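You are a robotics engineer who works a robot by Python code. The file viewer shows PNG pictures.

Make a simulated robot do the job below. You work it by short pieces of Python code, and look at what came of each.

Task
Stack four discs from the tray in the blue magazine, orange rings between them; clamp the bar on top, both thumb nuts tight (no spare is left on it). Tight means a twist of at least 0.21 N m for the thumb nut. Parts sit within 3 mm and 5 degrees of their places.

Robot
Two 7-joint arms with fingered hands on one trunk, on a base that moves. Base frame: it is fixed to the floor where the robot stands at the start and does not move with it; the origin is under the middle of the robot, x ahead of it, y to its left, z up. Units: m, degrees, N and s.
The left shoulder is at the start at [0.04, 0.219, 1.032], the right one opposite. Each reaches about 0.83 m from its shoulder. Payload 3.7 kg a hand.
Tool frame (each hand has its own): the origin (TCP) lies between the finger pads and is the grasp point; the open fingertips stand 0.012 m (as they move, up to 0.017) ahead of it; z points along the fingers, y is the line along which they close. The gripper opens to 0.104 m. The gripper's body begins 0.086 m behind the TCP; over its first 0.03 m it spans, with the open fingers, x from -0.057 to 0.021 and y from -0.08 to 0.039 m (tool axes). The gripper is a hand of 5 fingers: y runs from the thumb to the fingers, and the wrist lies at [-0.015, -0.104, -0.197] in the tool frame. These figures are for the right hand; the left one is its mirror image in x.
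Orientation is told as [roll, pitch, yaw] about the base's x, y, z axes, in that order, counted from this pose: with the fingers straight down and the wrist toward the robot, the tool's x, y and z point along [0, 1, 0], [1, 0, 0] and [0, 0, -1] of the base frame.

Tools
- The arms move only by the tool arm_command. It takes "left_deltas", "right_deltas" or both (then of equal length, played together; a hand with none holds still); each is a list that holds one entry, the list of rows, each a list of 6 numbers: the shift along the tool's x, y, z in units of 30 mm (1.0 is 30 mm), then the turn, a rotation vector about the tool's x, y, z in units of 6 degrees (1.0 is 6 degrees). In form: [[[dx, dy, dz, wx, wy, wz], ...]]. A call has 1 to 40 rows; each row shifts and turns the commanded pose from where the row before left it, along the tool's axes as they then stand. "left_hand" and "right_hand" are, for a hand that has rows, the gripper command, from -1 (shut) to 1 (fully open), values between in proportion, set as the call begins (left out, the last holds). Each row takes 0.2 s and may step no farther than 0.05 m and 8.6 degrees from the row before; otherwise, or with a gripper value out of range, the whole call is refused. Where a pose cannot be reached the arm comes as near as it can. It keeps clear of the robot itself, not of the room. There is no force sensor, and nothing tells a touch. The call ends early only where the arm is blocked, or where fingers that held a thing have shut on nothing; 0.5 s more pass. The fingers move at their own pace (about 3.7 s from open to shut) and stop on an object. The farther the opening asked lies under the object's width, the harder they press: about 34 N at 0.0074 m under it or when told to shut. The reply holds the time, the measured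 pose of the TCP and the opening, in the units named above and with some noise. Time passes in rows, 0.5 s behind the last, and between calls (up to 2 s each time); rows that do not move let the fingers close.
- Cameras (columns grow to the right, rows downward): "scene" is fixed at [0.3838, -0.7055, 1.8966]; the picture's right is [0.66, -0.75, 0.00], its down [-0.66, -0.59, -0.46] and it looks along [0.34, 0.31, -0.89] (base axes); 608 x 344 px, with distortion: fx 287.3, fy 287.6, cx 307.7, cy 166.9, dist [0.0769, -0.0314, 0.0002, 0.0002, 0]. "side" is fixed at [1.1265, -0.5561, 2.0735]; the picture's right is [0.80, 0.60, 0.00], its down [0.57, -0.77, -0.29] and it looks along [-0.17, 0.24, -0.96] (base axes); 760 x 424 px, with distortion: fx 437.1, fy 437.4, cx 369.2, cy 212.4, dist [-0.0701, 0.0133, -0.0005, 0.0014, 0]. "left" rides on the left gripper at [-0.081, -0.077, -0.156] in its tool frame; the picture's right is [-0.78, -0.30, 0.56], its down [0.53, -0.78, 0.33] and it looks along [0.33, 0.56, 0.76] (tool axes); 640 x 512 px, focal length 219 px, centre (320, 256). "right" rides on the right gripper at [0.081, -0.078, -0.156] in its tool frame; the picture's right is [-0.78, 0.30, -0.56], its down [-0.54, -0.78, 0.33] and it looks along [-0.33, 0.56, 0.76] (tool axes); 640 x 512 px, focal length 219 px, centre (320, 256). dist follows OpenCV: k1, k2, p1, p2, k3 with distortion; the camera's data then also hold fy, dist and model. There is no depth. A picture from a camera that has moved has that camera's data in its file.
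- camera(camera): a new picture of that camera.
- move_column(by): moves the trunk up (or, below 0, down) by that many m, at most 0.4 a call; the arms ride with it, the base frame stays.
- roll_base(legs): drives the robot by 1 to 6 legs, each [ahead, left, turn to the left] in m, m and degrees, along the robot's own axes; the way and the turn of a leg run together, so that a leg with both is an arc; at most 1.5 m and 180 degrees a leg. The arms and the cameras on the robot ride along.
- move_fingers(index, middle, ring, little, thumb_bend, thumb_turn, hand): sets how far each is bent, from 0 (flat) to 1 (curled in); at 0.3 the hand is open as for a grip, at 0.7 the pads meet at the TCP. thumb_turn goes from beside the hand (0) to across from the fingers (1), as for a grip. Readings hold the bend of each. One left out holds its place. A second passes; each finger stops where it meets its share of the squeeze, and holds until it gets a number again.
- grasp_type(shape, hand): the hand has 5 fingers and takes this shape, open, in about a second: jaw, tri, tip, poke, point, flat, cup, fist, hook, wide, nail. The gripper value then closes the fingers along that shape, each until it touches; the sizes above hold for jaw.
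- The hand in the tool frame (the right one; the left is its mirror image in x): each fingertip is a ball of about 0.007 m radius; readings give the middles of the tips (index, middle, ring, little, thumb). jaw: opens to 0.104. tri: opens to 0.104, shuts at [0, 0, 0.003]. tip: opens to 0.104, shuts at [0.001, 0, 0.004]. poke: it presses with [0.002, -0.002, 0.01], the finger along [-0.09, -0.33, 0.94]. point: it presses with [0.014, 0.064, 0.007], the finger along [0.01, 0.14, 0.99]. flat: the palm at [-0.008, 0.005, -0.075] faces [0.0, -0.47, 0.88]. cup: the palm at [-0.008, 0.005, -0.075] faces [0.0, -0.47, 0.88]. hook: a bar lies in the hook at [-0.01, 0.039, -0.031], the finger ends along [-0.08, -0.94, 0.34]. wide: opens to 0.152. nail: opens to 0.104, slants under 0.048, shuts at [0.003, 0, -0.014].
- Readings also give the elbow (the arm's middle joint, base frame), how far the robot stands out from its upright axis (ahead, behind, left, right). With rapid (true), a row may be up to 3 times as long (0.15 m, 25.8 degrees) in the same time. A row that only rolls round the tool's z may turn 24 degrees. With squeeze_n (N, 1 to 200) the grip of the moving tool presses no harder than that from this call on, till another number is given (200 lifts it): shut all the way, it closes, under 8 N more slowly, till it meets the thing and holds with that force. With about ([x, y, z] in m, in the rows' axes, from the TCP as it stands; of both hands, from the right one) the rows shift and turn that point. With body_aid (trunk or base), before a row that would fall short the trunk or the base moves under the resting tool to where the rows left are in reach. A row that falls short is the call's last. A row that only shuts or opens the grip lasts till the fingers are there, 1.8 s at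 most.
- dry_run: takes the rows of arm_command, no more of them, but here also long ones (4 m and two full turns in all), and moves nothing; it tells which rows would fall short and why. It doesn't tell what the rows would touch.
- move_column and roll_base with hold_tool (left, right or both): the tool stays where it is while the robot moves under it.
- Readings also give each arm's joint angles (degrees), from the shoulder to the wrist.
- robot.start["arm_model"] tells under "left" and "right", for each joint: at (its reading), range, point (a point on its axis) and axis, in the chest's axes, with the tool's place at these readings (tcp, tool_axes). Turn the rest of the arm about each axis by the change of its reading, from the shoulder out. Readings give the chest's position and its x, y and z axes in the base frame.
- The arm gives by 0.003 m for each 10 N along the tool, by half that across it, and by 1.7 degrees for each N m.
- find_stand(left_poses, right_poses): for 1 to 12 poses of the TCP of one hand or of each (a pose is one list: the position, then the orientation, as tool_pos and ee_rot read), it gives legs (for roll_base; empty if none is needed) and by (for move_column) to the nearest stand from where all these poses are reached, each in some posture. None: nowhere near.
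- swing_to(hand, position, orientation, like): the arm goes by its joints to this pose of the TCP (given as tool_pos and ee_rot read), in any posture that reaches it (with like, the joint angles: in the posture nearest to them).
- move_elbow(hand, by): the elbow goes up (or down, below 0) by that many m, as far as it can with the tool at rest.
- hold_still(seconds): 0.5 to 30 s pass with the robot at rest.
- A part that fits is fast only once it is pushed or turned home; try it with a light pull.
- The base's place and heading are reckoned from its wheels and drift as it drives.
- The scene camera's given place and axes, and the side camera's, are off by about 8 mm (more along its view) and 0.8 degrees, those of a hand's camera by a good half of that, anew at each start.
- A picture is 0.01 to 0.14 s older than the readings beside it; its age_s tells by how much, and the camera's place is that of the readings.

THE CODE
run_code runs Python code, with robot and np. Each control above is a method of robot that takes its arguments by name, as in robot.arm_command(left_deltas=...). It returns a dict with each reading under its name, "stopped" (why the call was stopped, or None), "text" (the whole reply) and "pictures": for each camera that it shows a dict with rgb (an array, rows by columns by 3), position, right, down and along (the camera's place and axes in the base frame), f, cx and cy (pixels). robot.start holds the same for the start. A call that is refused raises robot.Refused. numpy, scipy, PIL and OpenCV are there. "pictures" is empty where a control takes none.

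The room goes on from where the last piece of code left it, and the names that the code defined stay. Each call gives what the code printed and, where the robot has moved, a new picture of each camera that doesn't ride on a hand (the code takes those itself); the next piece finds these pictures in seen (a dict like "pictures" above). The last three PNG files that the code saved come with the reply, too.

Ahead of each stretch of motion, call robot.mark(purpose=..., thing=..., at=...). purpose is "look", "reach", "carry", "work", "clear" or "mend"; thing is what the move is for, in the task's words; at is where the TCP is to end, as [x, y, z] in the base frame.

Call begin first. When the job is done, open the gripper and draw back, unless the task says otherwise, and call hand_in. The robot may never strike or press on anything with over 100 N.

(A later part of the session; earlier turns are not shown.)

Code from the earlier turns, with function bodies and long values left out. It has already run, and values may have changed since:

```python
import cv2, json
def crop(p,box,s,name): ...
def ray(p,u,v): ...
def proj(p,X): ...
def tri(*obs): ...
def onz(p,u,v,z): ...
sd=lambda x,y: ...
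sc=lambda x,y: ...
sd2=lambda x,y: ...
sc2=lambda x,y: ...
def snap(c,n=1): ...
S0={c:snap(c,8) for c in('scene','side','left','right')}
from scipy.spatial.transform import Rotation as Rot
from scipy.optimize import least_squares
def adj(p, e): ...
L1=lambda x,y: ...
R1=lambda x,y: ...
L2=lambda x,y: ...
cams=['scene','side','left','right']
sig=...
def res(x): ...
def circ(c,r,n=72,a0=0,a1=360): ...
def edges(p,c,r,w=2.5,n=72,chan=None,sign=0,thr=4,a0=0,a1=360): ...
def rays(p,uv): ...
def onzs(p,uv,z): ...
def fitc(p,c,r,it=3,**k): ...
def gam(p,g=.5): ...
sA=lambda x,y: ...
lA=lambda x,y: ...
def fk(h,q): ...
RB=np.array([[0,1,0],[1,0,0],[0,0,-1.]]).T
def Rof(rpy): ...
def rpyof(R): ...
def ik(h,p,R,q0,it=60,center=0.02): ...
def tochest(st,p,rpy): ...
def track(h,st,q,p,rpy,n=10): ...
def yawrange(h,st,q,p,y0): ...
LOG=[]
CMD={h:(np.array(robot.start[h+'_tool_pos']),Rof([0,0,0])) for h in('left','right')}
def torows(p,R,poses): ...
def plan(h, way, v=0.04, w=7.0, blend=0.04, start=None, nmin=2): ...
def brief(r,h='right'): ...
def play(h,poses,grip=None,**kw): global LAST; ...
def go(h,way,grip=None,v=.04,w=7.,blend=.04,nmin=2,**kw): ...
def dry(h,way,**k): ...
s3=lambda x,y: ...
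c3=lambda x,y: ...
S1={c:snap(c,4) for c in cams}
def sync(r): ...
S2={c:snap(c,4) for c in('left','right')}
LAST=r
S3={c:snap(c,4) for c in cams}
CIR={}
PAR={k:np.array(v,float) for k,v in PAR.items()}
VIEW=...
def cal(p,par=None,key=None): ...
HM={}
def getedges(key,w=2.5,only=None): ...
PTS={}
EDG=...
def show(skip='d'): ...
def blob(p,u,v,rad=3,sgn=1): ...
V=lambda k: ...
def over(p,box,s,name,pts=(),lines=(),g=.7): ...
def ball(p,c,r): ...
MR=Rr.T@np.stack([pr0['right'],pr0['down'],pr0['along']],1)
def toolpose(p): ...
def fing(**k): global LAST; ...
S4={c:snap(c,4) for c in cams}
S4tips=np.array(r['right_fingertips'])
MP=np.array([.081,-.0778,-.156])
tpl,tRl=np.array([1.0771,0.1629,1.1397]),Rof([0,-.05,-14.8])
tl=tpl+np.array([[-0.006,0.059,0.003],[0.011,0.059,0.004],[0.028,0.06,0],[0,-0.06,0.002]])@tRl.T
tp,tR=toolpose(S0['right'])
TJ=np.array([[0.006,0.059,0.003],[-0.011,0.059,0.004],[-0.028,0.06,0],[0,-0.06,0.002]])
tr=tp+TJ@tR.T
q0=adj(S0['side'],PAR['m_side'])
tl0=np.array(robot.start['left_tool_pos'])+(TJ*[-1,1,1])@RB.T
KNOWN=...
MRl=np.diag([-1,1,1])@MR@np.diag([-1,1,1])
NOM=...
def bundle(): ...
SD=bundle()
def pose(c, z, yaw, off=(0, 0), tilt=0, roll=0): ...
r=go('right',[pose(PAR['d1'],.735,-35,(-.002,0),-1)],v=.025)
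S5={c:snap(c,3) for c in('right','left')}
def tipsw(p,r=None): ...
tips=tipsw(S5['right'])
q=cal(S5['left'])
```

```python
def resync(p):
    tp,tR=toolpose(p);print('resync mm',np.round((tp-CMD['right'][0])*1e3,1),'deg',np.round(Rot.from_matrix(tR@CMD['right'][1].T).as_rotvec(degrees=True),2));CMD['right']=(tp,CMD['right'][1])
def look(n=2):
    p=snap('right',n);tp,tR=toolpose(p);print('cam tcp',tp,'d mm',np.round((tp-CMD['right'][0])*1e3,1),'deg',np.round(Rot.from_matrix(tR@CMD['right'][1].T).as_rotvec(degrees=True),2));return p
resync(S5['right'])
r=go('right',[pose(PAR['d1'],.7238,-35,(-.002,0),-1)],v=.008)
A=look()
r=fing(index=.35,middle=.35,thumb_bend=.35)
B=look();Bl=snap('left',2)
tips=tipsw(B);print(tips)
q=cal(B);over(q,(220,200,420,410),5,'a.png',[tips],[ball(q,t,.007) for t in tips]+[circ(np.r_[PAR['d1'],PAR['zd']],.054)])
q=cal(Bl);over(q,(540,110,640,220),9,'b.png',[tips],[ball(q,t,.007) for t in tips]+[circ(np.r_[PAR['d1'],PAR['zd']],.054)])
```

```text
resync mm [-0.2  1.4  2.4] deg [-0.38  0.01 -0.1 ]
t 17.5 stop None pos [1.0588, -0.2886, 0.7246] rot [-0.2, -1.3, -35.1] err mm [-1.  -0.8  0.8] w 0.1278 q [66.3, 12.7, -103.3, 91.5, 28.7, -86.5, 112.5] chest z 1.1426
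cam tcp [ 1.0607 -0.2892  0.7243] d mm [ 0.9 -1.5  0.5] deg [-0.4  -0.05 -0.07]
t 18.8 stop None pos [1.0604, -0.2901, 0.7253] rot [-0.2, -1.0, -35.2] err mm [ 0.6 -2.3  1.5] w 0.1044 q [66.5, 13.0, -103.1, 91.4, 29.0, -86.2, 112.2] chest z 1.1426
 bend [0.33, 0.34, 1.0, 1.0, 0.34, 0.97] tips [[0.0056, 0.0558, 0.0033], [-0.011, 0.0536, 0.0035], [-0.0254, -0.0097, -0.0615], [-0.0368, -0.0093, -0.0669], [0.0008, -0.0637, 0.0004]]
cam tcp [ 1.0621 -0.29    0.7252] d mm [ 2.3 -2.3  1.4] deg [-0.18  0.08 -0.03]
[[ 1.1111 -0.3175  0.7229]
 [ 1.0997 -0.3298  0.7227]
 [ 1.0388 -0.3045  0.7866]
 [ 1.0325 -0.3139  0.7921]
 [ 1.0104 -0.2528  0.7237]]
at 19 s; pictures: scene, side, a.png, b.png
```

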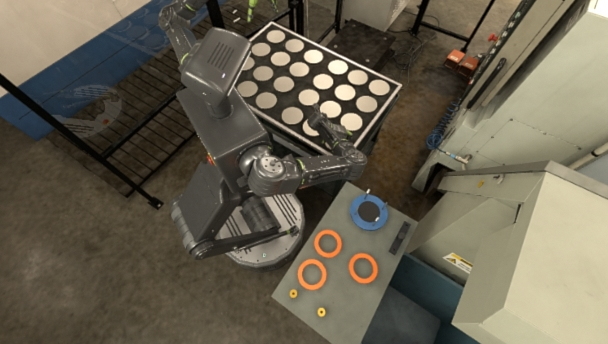

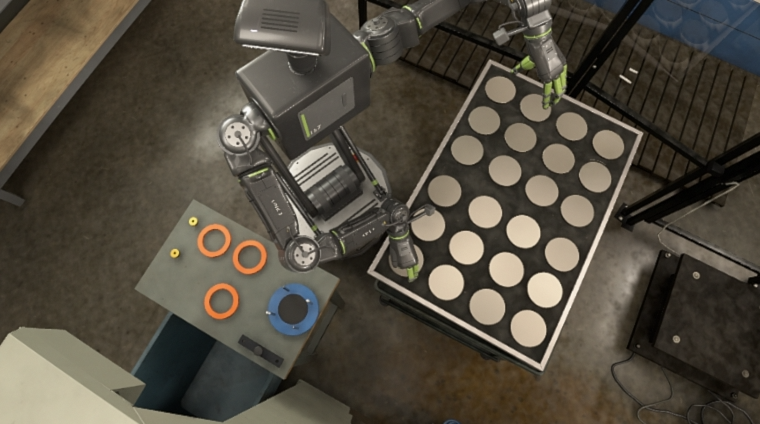

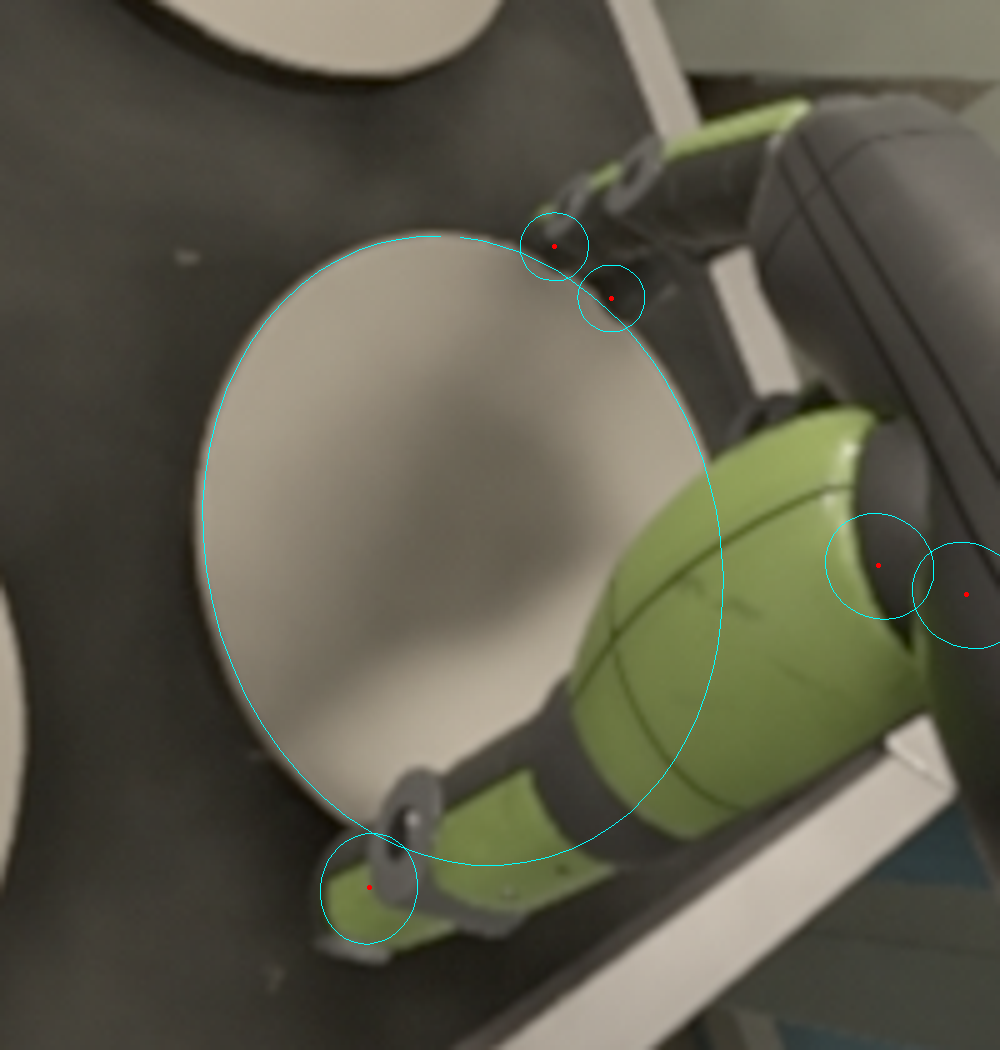

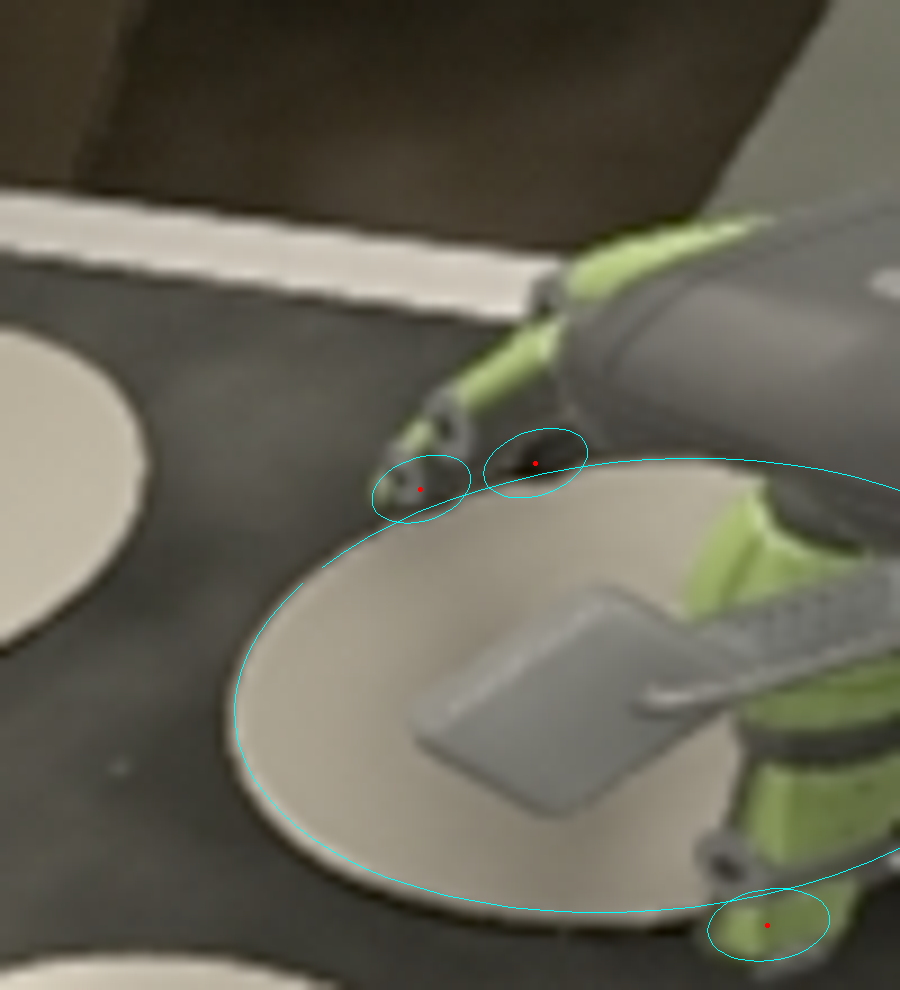

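```python
def toolcam(p):
    q=adj(NOM['right'],PAR['m_right']);q['fl']=p['fl'];q['rgb']=p['rgb'];return q
def thumbmask(p):
    f=p['fl'];g=((f[...,1]>f[...,0]*1.03)&(f[...,1]>f[...,2]*1.35)).astype(np.uint8)
    g=cv2.morphologyEx(g,cv2.MORPH_OPEN,np.ones((3,3),np.uint8));return cv2.dilate(cv2.morphologyEx(g,cv2.MORPH_CLOSE,np.ones((25,25),np.uint8)),np.ones((27,27),np.uint8))
def tiltcam(q,x):
    # camera as seen from a frame in which the circle (centre x[:3], tilt x[3:5]) lies flat at the origin
    R=Rot.from_rotvec([x[3],x[4],0],degrees=True).as_matrix();o=dict(q)
    o['position']=R.T@(q['position']-x[:3])
    for k in('right','down','along'):o[k]=R.T@q[k]
    return o
def fit3(q,x0,specs,mask=None,ws=(6,3,2,2),bias=0.,prior=None):
    x=np.array(x0,float)
    for w in ws:
        o=tiltcam(q,x);Es=[]
        for rr,kw in specs:
            e=edges(o,[0,0,0],rr,w=w,n=120,**kw)
            if mask is not None:e=e[mask[e[:,1].round().astype(int),e[:,0].round().astype(int)]==0]
            f=lambda uv:np.linalg.norm(onzs(o,uv,0)[:,:2],axis=1)
            Es.append((e,.1/np.hypot(f(e+[.1,0])-f(e),f(e+[0,.1])-f(e)),rr,-kw.get('sign',-1)))
        def F(x):
            o=tiltcam(q,x);r=[(np.linalg.norm(onzs(o,e,0)[:,:2],axis=1)-rr)*g-bias*sg for e,g,rr,sg in Es]
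            if prior is not None:r.append((x-x0)/prior*.3)
            return np.concatenate(r)
        s=least_squares(F,x,loss='cauchy',f_scale=.3*w/2,x_scale=[.001]*3+[1,1]);x=s.x
    return x,int((np.abs(s.fun)<.6).sum()),len(s.fun),round(float(np.median(np.abs(s.fun))),2)
def ring3(x,r):return circ([0,0,0],r,73,0,359.9)@Rot.from_rotvec([x[3],x[4],0],degrees=True).as_matrix().T+x[:3]
DS=[(.054,dict(sign=-1))]
for p in(S5['right'],A,B):
    print('world',fit3(cal(p),np.r_[PAR['d1'],PAR['zd'],0,0],DS,thumbmask(p),bias=.5))
h0=fit3(toolcam(B),[-.002,-.003,.001,1,0],DS,thumbmask(B),bias=.5);print('hand',h0)
robot.mark(purpose='carry',thing='first disc to the magazine',at=[0.872,-0.621,0.745])
r=go('right',[pose(PAR['d1'],.745,-35,(-.002,0),-1)],v=.008);print(r['right_fingertips'])
Cc=look();Cl=snap('left',2)
h1=fit3(toolcam(Cc),h0[0],DS,thumbmask(Cc),bias=.5);print('hand',h1)
over(toolcam(Cc),(220,200,420,410),5,'a.png',[],[ring3(h1[0],.054)])
over(cal(Cl),(540,110,640,220),9,'b.png')
```

```text
world (array([ 1.059 , -0.2902,  0.7213, -1.1199, -0.8782]), 71, 71, 0.1)
world (array([ 1.06  , -0.292 ,  0.7211, -1.3531, -1.1196]), 68, 69, 0.1)
world (array([ 1.0592, -0.2904,  0.7208, -1.5519, -1.579 ]), 61, 66, 0.09)
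hand (array([-0.0019, -0.0023,  0.0044, -1.1133, -0.0509]), 62, 66, 0.09)
t 20.4 stop None pos [1.0592, -0.2869, 0.7445] rot [-0.3, -1.1, -35.1] err mm [-0.6  0.9 -0.5] w 0.0848 q [68.7, 13.5, -102.6, 94.2, 30.9, -88.2, 112.3] chest z 1.1433
[[0.0049, 0.0485, 0.005], [-0.0094, 0.0409, 0.0055], [-0.0254, -0.0097, -0.0615], [-0.0368, -0.0093, -0.0669], [0.0011, -0.0505, 0.0024]]
cam tcp [ 1.0591 -0.2889  0.7445] d mm [-0.7 -1.1 -0.5] deg [-0.14  0.02  0.  ]
hand (array([-0.0026, -0.0009,  0.0252, -1.0224, -0.1189]), 62, 64, 0.1)
at 20 s; pictures: scene, side, a.png, b.png
```

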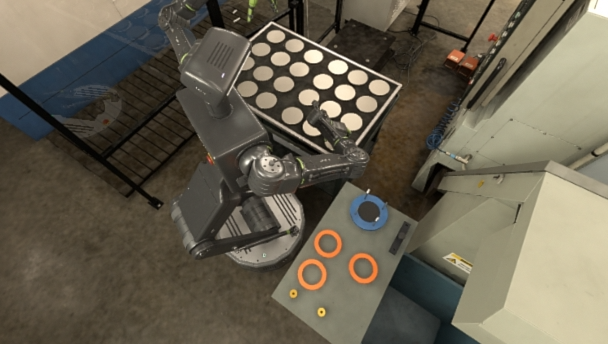

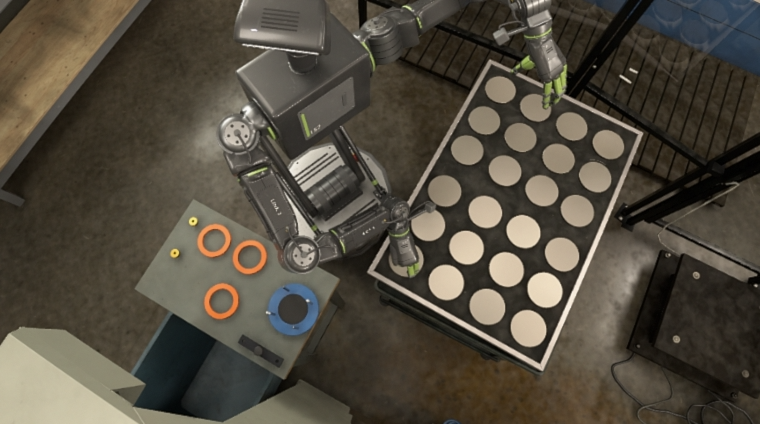

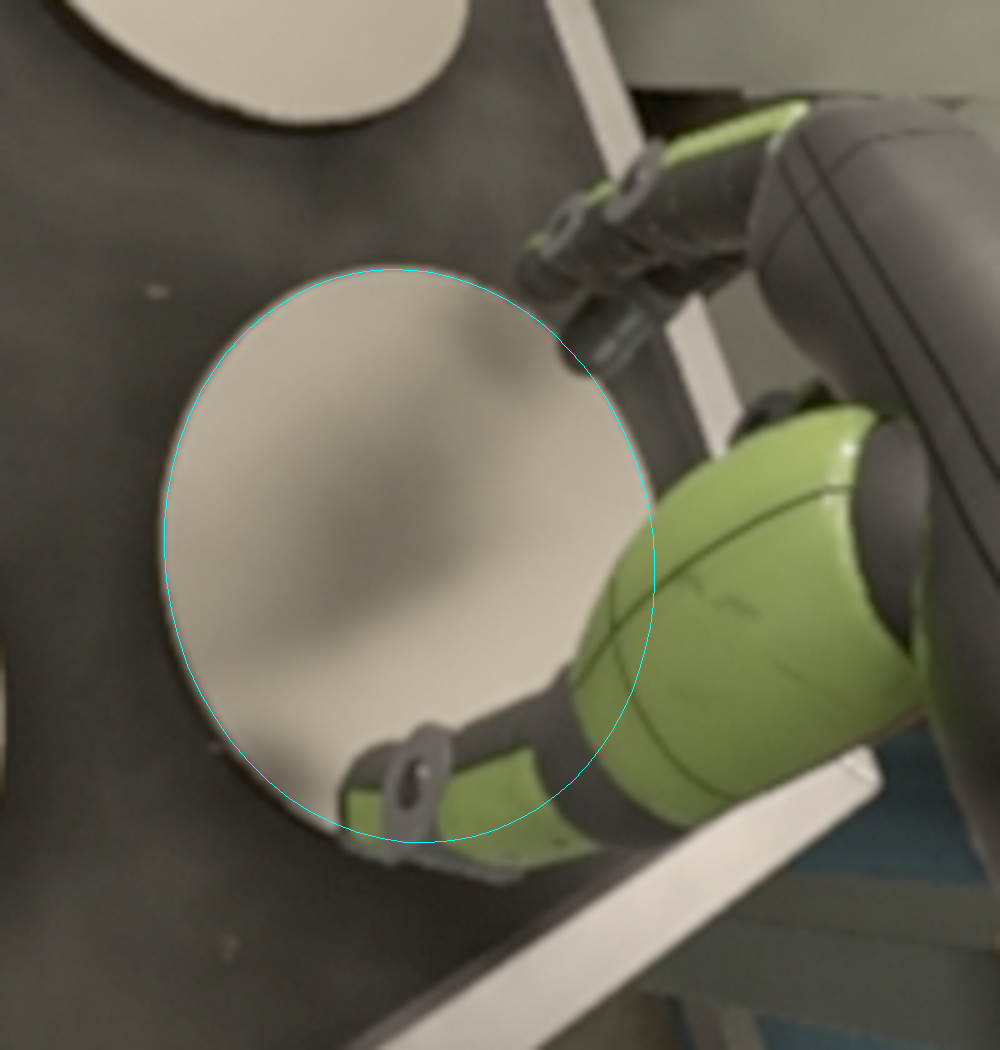

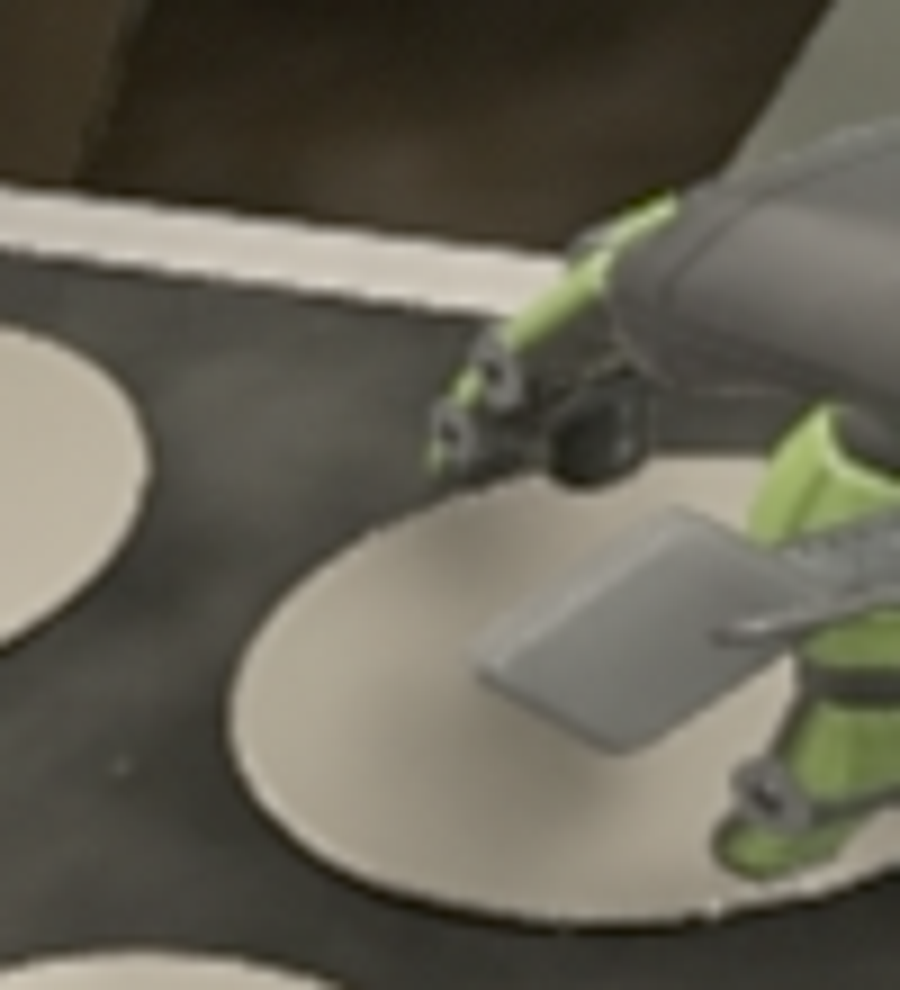

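```python
VIEW.update({'R5':S5['right'],'RA':A,'RC':Cc})
HM0=HM['right'].copy();HM['right']=cv2.dilate(HM0,np.ones((31,31),np.uint8))
for k in('R5','RA','RC'):
    EDG[k]=getedges(k,2.5)
    for n in('sp1','sp2','sp3','sp4'):
        uv=proj(V(k),PAR['p_'+n])
        if 6<uv[0]<634 and 6<uv[1]<506:
            b=blob(VIEW[k],*uv,3);print(k,n,np.round(uv,1),np.round(b,1));PTS[n][k]=b[:2]
SD=bundle()
for k in['zd','rd','d1','d2','d3','m_right','b_right','p_sp1','p_sp2','p_sp3','p_sp4','v_R3','v_R5','v_RA','v_RC']:print(k,PAR[k],SD[k])
q=V('RA')
for n in('d1','d2','d3','d7'):print(n,fit3(q,np.r_[PAR[n],PAR['zd'],0,0],DS,thumbmask(A),bias=.5,prior=np.array([1,1,1,.01,.01])))
L=[]
for n in('d1','d2','d3','d7','d8','d9'):L+=[circ(np.r_[PAR[n],PAR['zd']-.009],.055,20,170,200)]
over(q,(0,40,400,330),3,'a.png',[],L,g=.45)
over(q,(190,90,350,240),7,'b.png',[],L,g=.45)
```

```text
R5 sp1 [108.1 241.1] [108.1 242.1  18.6]
R5 sp2 [255.4 253.7] [255.1 254.5  11.6]
R5 sp3 [271.8 387.2] [271.7 388.    7.1]
RA sp1 [ 97.9 233.6] [100.9 233.7  17. ]
RA sp2 [257.6 249.4] [259.  249.3  12.7]
RA sp3 [275.7 392.3] [277.4 391.4   5.4]
RC sp1 [105.2 244.3] [106.3 246.8  18. ]
RC sp2 [250.1 255.9] [250.8 257.9  14.3]
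RC sp3 [264.9 386.6] [265.7 388.4   7.1]
cost 437.3 6077
zd [0.724] [0.0008]
rd [0.0539] [0.0001]
d1 [ 1.0583 -0.2894] [0.0005 0.0005]
d2 [ 1.1987 -0.2731] [0.0006 0.0005]
d3 [ 1.0475 -0.1548] [0.0006 0.0005]
m_right [-0.0009 -0.0038 -0.0044 -0.0024 -0.0024  0.0018] [0.0005 0.0004 0.0008 0.0009 0.0008 0.001 ]
b_right [0.5104] [0.0238]
p_sp1 [ 1.1201 -0.1461  0.7136] [0.0007 0.0006 0.0013]
p_sp2 [ 1.1108 -0.2429  0.7144] [0.0009 0.0009 0.002 ]
p_sp3 [ 1.0021 -0.2406  0.7153] [0.0006 0.0006 0.0012]
p_sp4 [ 0.9838 -0.1144  0.7148] [0.0007 0.0006 0.0012]
v_R3 [ 0.0008 -0.0005 -0.0008  0.      0.0003 -0.0008] [0.0004 0.0004 0.0003 0.0006 0.0008 0.0007]
v_R5 [ 0.0007 -0.0002  0.0003 -0.0003 -0.0014  0.0008] [0.0004 0.0004 0.0003 0.0006 0.001  0.0007]
v_RA [-0.0005  0.0005 -0.0001 -0.0004 -0.0015  0.0007] [0.0004 0.0004 0.0003 0.0007 0.001  0.0007]
v_RC [-0.0002 -0.0012 -0.0001  0.0005  0.0006 -0.0004] [0.0004 0.0004 0.0003 0.0007 0.0009 0.0007]
d1 (array([ 1.0588, -0.2898,  0.7236, -0.0008, -0.    ]), 73, 73, 0.1)
d2 (array([ 1.1991, -0.2734,  0.7237,  0.0001, -0.0009]), 125, 125, 0.1)
d3 (array([ 1.0475, -0.1548,  0.724 , -0.0001, -0.0001]), 84, 84, 0.09)
d7 (array([ 1.1885, -0.1439,  0.7238, -0.0003, -0.0009]), 84, 94, 0.1)
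at 20 s; pictures: a.png, b.png
```

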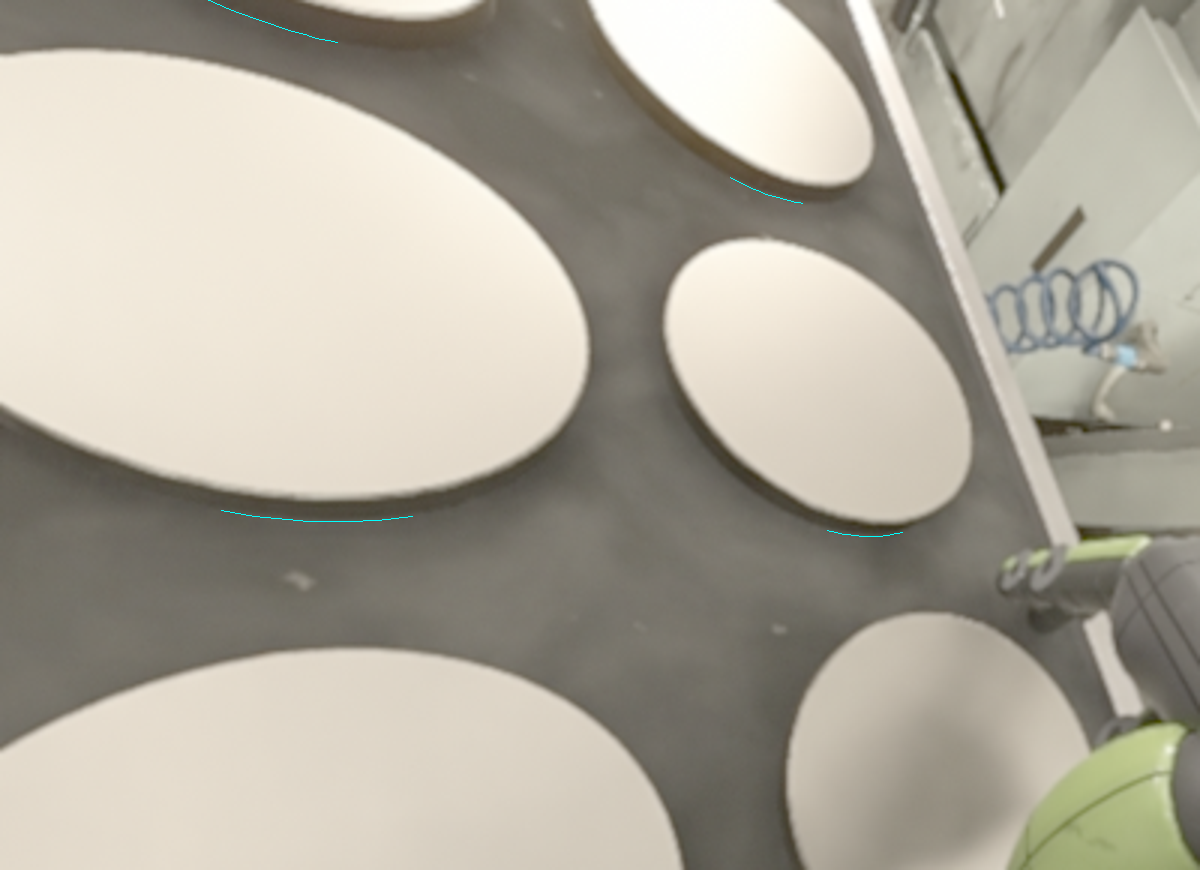

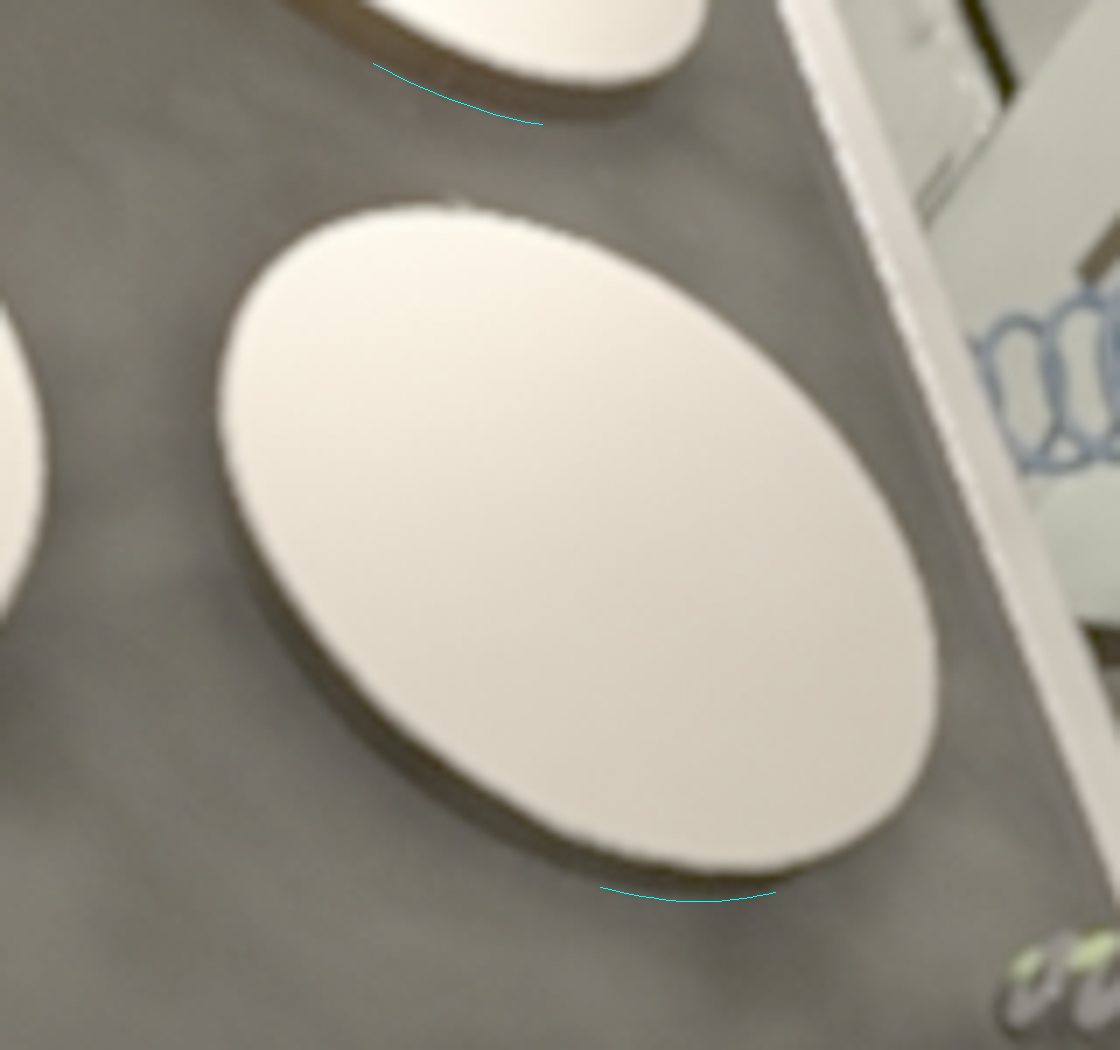

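```python
tc=adj(NOM['right'],PAR['m_right'])
def onx(u,v,x):
    o,d=ray(tc,220+u/5-.5,200+v/5-.5);return o+d*(x-o[0])/d[0]
print('thumb hub',onx(408,855,.009),onx(403,825,.009),onx(412,780,.009))
print('thumb nail end',onx(355,1022,0),onx(350,958,0),onx(355,850,0))
print('thumb band',onx(600,765,.008))
print('index dip',onx(592,157,.014),onx(565,205,.012),onx(565,223,.012))
print('index pip',onx(650,142,.017),onx(636,178,.016),onx(638,180,.016))
fl=np.array([1,1,1,.01,.01])
for nm,p in(('S5',S5['right']),('A',A),('B',B),('C',Cc)):
    tp,tR=toolpose(p);out=[]
    for n in('d1','d2','d3','d7'):
        x=fit3(cal(p),np.r_[PAR[n],PAR['zd'],0,0],DS,thumbmask(p),bias=.5,prior=fl)[0];out.append(np.round((np.r_[PAR[n],PAR['zd']]-x[:3])*1e3,1))
    print(nm,tp,out)
for l in LOG:print(l['time'],l['right_tool_pos'],l['right_joint angles'],l['chest position'])
crop(gam(B,.5),(270,320,350,400),12,'a.png');crop(gam(Cc,.5),(270,320,350,400),12,'b.png');crop(gam(Cc,.4),(305,210,385,290),12,'c.png')
```

```text
thumb hub [ 0.009  -0.0606 -0.0224] [ 0.009  -0.0572 -0.0186] [ 0.009  -0.0514 -0.0171]
thumb nail end [ 0.     -0.0793 -0.0063] [ 0.     -0.0726  0.0007] [ 0.     -0.0589  0.0104]
thumb band [ 0.008  -0.0489 -0.056 ]
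index dip [ 0.014   0.0635 -0.0164] [ 0.012   0.0568 -0.008 ] [ 0.012   0.0508 -0.0107]
index pip [ 0.017   0.05   -0.0413] [ 0.016   0.044  -0.0386] [ 0.016   0.043  -0.0395]
S5 [ 1.0597 -0.2864  0.7374] [array([-0.1, -0.3,  0.2]), array([-0.2, -0.3,  0.3]), array([ 0.1, -0.4,  0.5]), array([-0.1, -0.5,  0.7])]
A [ 1.0607 -0.2892  0.7243] [array([-0.9,  1.1, -0.3]), array([-0.7,  1. , -0.3]), array([-0.4,  0.8, -0.4]), array([-0.8,  0.8, -0.1])]
B [ 1.0621 -0.29    0.7252] [array([ 0.3, -1.1, -1.1]), array([-0.8, -0.5, -0.9]), array([-0.3, -0.6, -0.9]), array([-0.4, -0.8, -0.9])]
C [ 1.0591 -0.2889  0.7445] [array([ 1.9, -0.2,  0.9]), array([1. , 0.3, 0.8]), array([1.2, 0.1, 0.5]), array([1.1, 0.1, 0.5])]
13.4 [1.0555, -0.2875, 0.792] [72.5, 15.2, -98.5, 100.0, 35.9, -93.1, 110.4] [0.6059, -0.1504, 1.1427]
14.7 [1.0555, -0.2875, 0.792] [72.5, 15.2, -98.5, 100.0, 35.9, -93.1, 110.4] [0.6059, -0.1504, 1.1427]
16.2 [1.0582, -0.2862, 0.7382] [67.7, 13.0, -102.7, 93.2, 30.1, -88.0, 112.4] [0.6058, -0.1503, 1.1426]
17.5 [1.0588, -0.2886, 0.7246] [66.3, 12.7, -103.3, 91.5, 28.7, -86.5, 112.5] [0.6059, -0.1503, 1.1426]
18.8 [1.0604, -0.2901, 0.7253] [66.5, 13.0, -103.1, 91.4, 29.0, -86.2, 112.2] [0.6063, -0.1509, 1.1426]
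20.4 [1.0592, -0.2869, 0.7445] [68.7, 13.5, -102.6, 94.2, 30.9, -88.2, 112.3] [0.6057, -0.1506, 1.1433]
at 20 s; pictures: a.png, b.png, c.png
```

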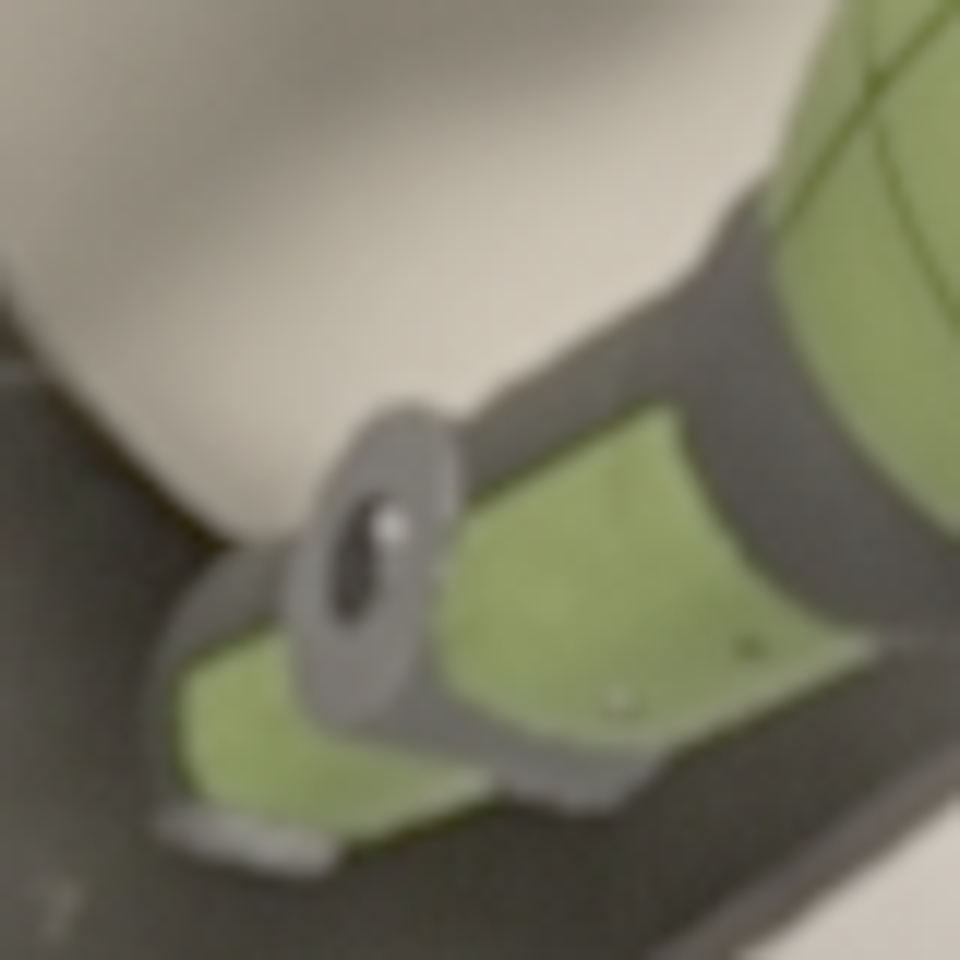

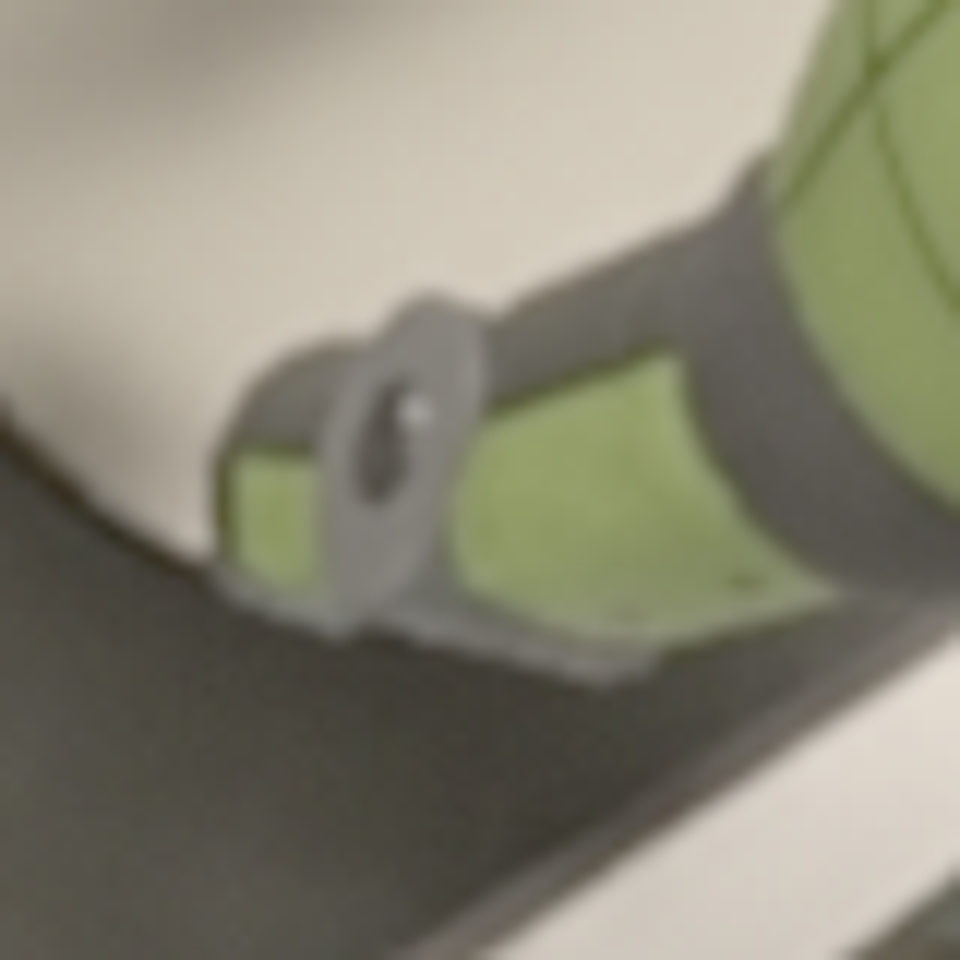

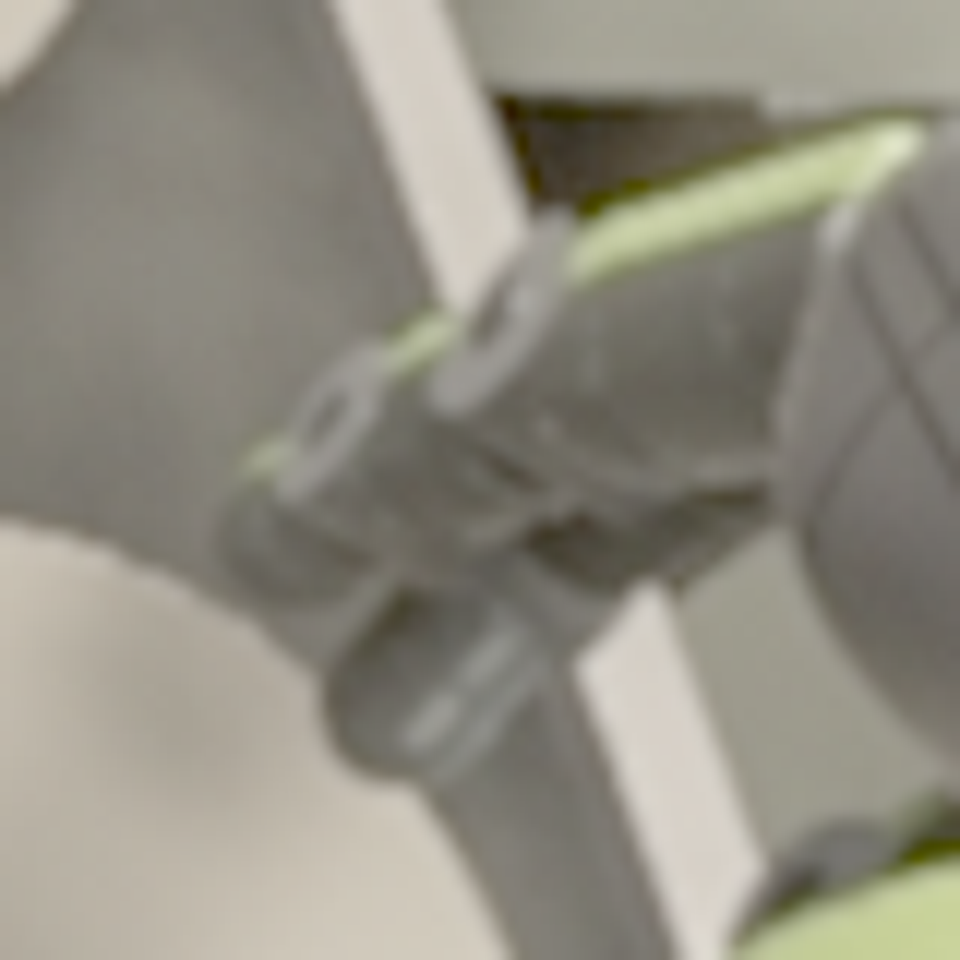

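```python
def truepos(p,ref=('d2','d3','d7')):
    tp,tR=toolpose(p);d=[]
    for n in ref:
        x=fit3(cal(p),np.r_[PAR[n],PAR['zd'],0,0],DS,thumbmask(p),bias=.5,prior=fl)[0];d.append(np.r_[PAR[n],PAR['zd']]-x[:3])
    t=tp+np.mean(d,0);print('true tcp',t,'vs cmd mm',np.round((t-CMD['right'][0])*1e3,1));return t
t=truepos(Cc);x=fit3(cal(Cc),np.r_[PAR['d1'],PAR['zd'],0,0],DS,thumbmask(Cc),bias=.5,prior=fl)[0];dc=x[:3]+t-toolpose(Cc)[0];print(dc)
CMD['right']=(t,CMD['right'][1])
robot.mark(purpose='mend',thing='first disc, gripped anew lower',at=[1.059,-.288,.72])
r=fing(index=.23,middle=.245,thumb_bend=.19)
r=go('right',[pose(dc,.7200,-35,(-.002,-.0005),-1.3)],v=.012);print(r['right_fingertips'])
A2=look();truepos(A2)
over(toolcam(A2),(220,200,420,410),5,'a.png')
```

```text
true tcp [ 1.0602 -0.2888  0.745 ] vs cmd mm [ 0.4 -1.   0. ]
[ 1.0576 -0.2891  0.7237]
t 21.3 stop None pos [1.0592, -0.2872, 0.7446] rot [-0.3, -1.1, -35.1] err mm [-1.   1.6 -0.4] w 0.1223 q [68.7, 13.5, -102.6, 94.2, 30.9, -88.2, 112.2] chest z 1.1433
 bend [0.23, 0.24, 1.0, 1.0, 0.26, 0.98] tips [[0.0071, 0.0686, -0.0004], [-0.0115, 0.0696, 0.0028], [-0.0254, -0.0097, -0.0615], [-0.0368, -0.0093, -0.0669], [-0.0015, -0.0684, -0.0021]]
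t 22.6 stop None pos [1.0586, -0.2884, 0.7212] rot [-0.3, -1.4, -35.0] err mm [-0.5 -0.7  1.2] w 0.1223 q [66.0, 12.6, -103.7, 91.1, 28.3, -86.1, 112.8] chest z 1.1433
[[0.0071, 0.0686, -0.0004], [-0.0106, 0.0693, 0.0015], [-0.0254, -0.0097, -0.0615], [-0.0368, -0.0093, -0.0669], [-0.0015, -0.0684, -0.0021]]
cam tcp [ 1.0587 -0.2878  0.7209] d mm [-0.4 -0.1  0.9] deg [-0.15  0.13 -0.02]
true tcp [ 1.0591 -0.2876  0.7207] vs cmd mm [-0.1  0.1  0.7]
at 23 s; pictures: scene, side, a.png
```

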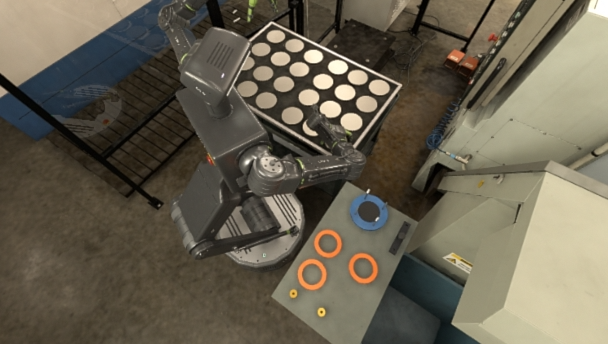

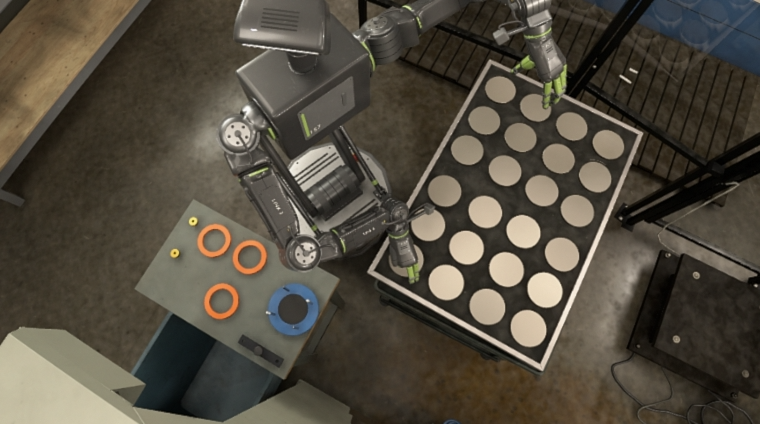

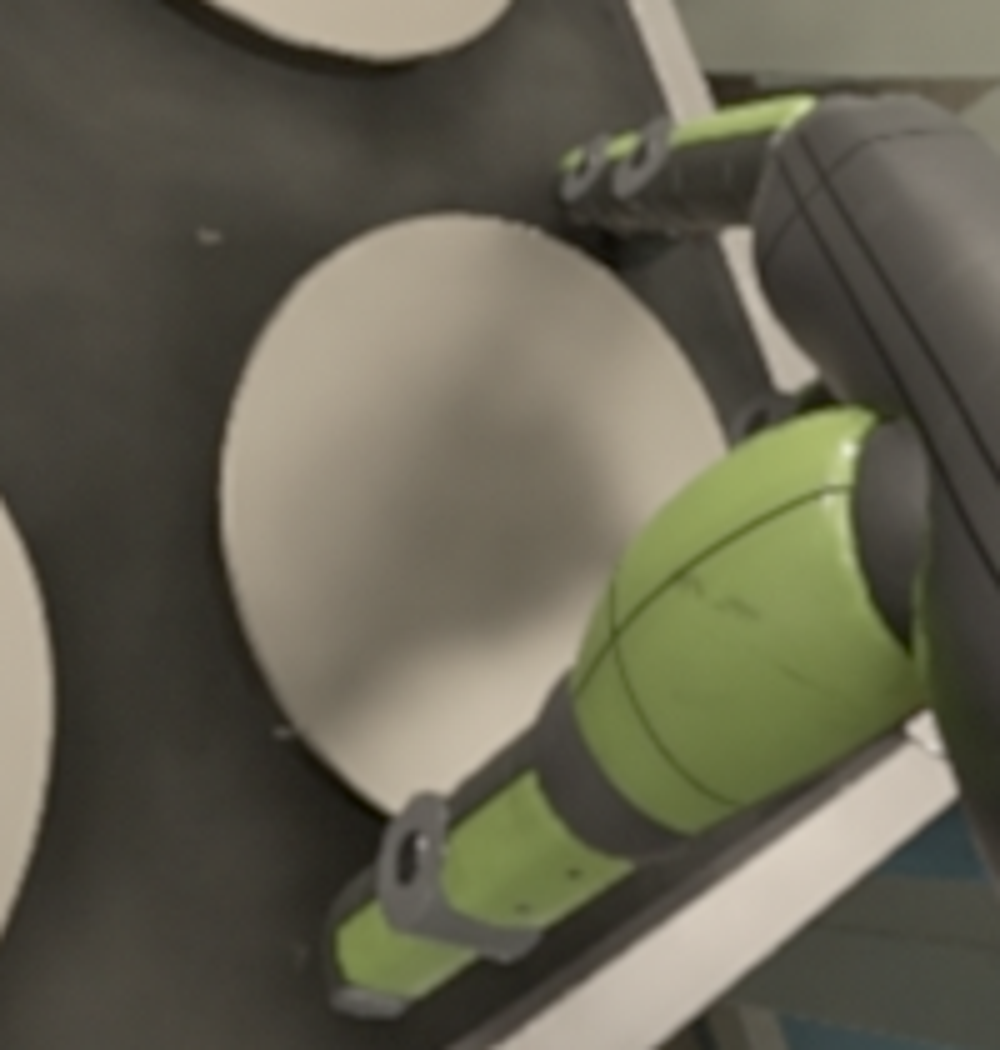

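```python
r=fing(index=.36,middle=.35,thumb_bend=.36)
B2=look();t=truepos(B2);Bl=snap('left',2)
tp,tR=toolpose(B2);tips=tipsw(B2)+t-tp;print(tips)
x=fit3(cal(B2),np.r_[PAR['d1'],PAR['zd'],0,0],DS,thumbmask(B2),bias=.5,prior=fl)[0];dc2=x[:3]+t-tp;print(dc2,tR.T@(dc2-t),np.linalg.norm((tips-dc2)[:,:2],axis=1))
print(r['text'])
over(toolcam(B2),(220,200,420,410),5,'a.png',g=.5);over(cal(Bl),(540,110,640,220),9,'b.png',g=.5)
```

```text
t 23.5 stop None pos [1.0566, -0.2862, 0.7216] rot [-0.2, -1.2, -34.5] err mm [-2.5  1.5  1.6] w 0.1028 q [66.1, 12.7, -103.6, 91.6, 28.6, -86.1, 112.5] chest z 1.1418
 bend [0.28, 0.27, 1.0, 1.0, 0.42, 0.97] tips [[0.0066, 0.0632, 0.0011], [-0.011, 0.0644, 0.0033], [-0.0254, -0.0097, -0.0615], [-0.0368, -0.0093, -0.0669], [0.0019, -0.0553, 0.0024]]
cam tcp [ 1.0563 -0.286   0.7226] d mm [-2.8  1.7  2.6] deg [-0.01  0.32  0.52]
true tcp [ 1.0564 -0.2858  0.7225] vs cmd mm [-2.7  1.9  2.5]
[[ 1.1122 -0.3161  0.7226]
 [ 1.1033 -0.3314  0.7205]
 [ 1.0332 -0.3004  0.7839]
 [ 1.027  -0.31    0.7894]
 [ 1.0119 -0.253   0.7191]]
[ 1.0588 -0.2895  0.7243] [-0.0017  0.0041 -0.0016] [0.0597 0.061  0.0278 0.0378 0.0595]
time: 23.5
left_tool_pos: [1.0765, 0.1618, 1.1401]
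left_ee_rot: [0.0, -0.1, -14.8]
left_gripper_width: 0.1037
left_shape: jaw
left_bend: [0.3, 0.3, 0.3, 0.3, 0.3, 0.97]
left_fingertips: [[-0.0068, 0.0578, 0.0035], [0.0112, 0.0587, 0.0032], [0.0286, 0.0598, 0.0001], [0.0427, 0.0579, -0.0191], [-0.0003, -0.0594, 0.0012]]
left_joint angles: [113.0, 88.2, -72.8, 111.9, -88.9, 93.0, -156.8]
left_elbow: [0.8012, 0.3486, 1.161]
right_tool_pos: [1.0566, -0.2862, 0.7216]
right_ee_rot: [-0.2, -1.2, -34.5]
right_gripper_width: 0.1028
right_shape: fingers
right_bend: [0.28, 0.27, 1.0, 1.0, 0.42, 0.97]
right_fingertips: [[0.0066, 0.0632, 0.0011], [-0.011, 0.0644, 0.0033], [-0.0254, -0.0097, -0.0615], [-0.0368, -0.0093, -0.0669], [0.0019, -0.0553, 0.0024]]
right_joint angles: [66.1, 12.7, -103.6, 91.6, 28.6, -86.1, 112.5]
right_elbow: [0.8506, -0.4918, 1.0132]
trunk travel left (down, up): [-0.379, 0.092]
robot x, y, heading: [0.604, -0.1509, -14.6]
stands out: [0.543, 0.358, 0.6, 0.332]
chest position: [0.605, -0.1498, 1.1418]
chest axes: [[0.9685, -0.249, 0.0003], [0.249, 0.9685, -0.0018], [0.0002, 0.0019, 1.0]]
at 24 s; pictures: scene, side, a.png, b.png
```

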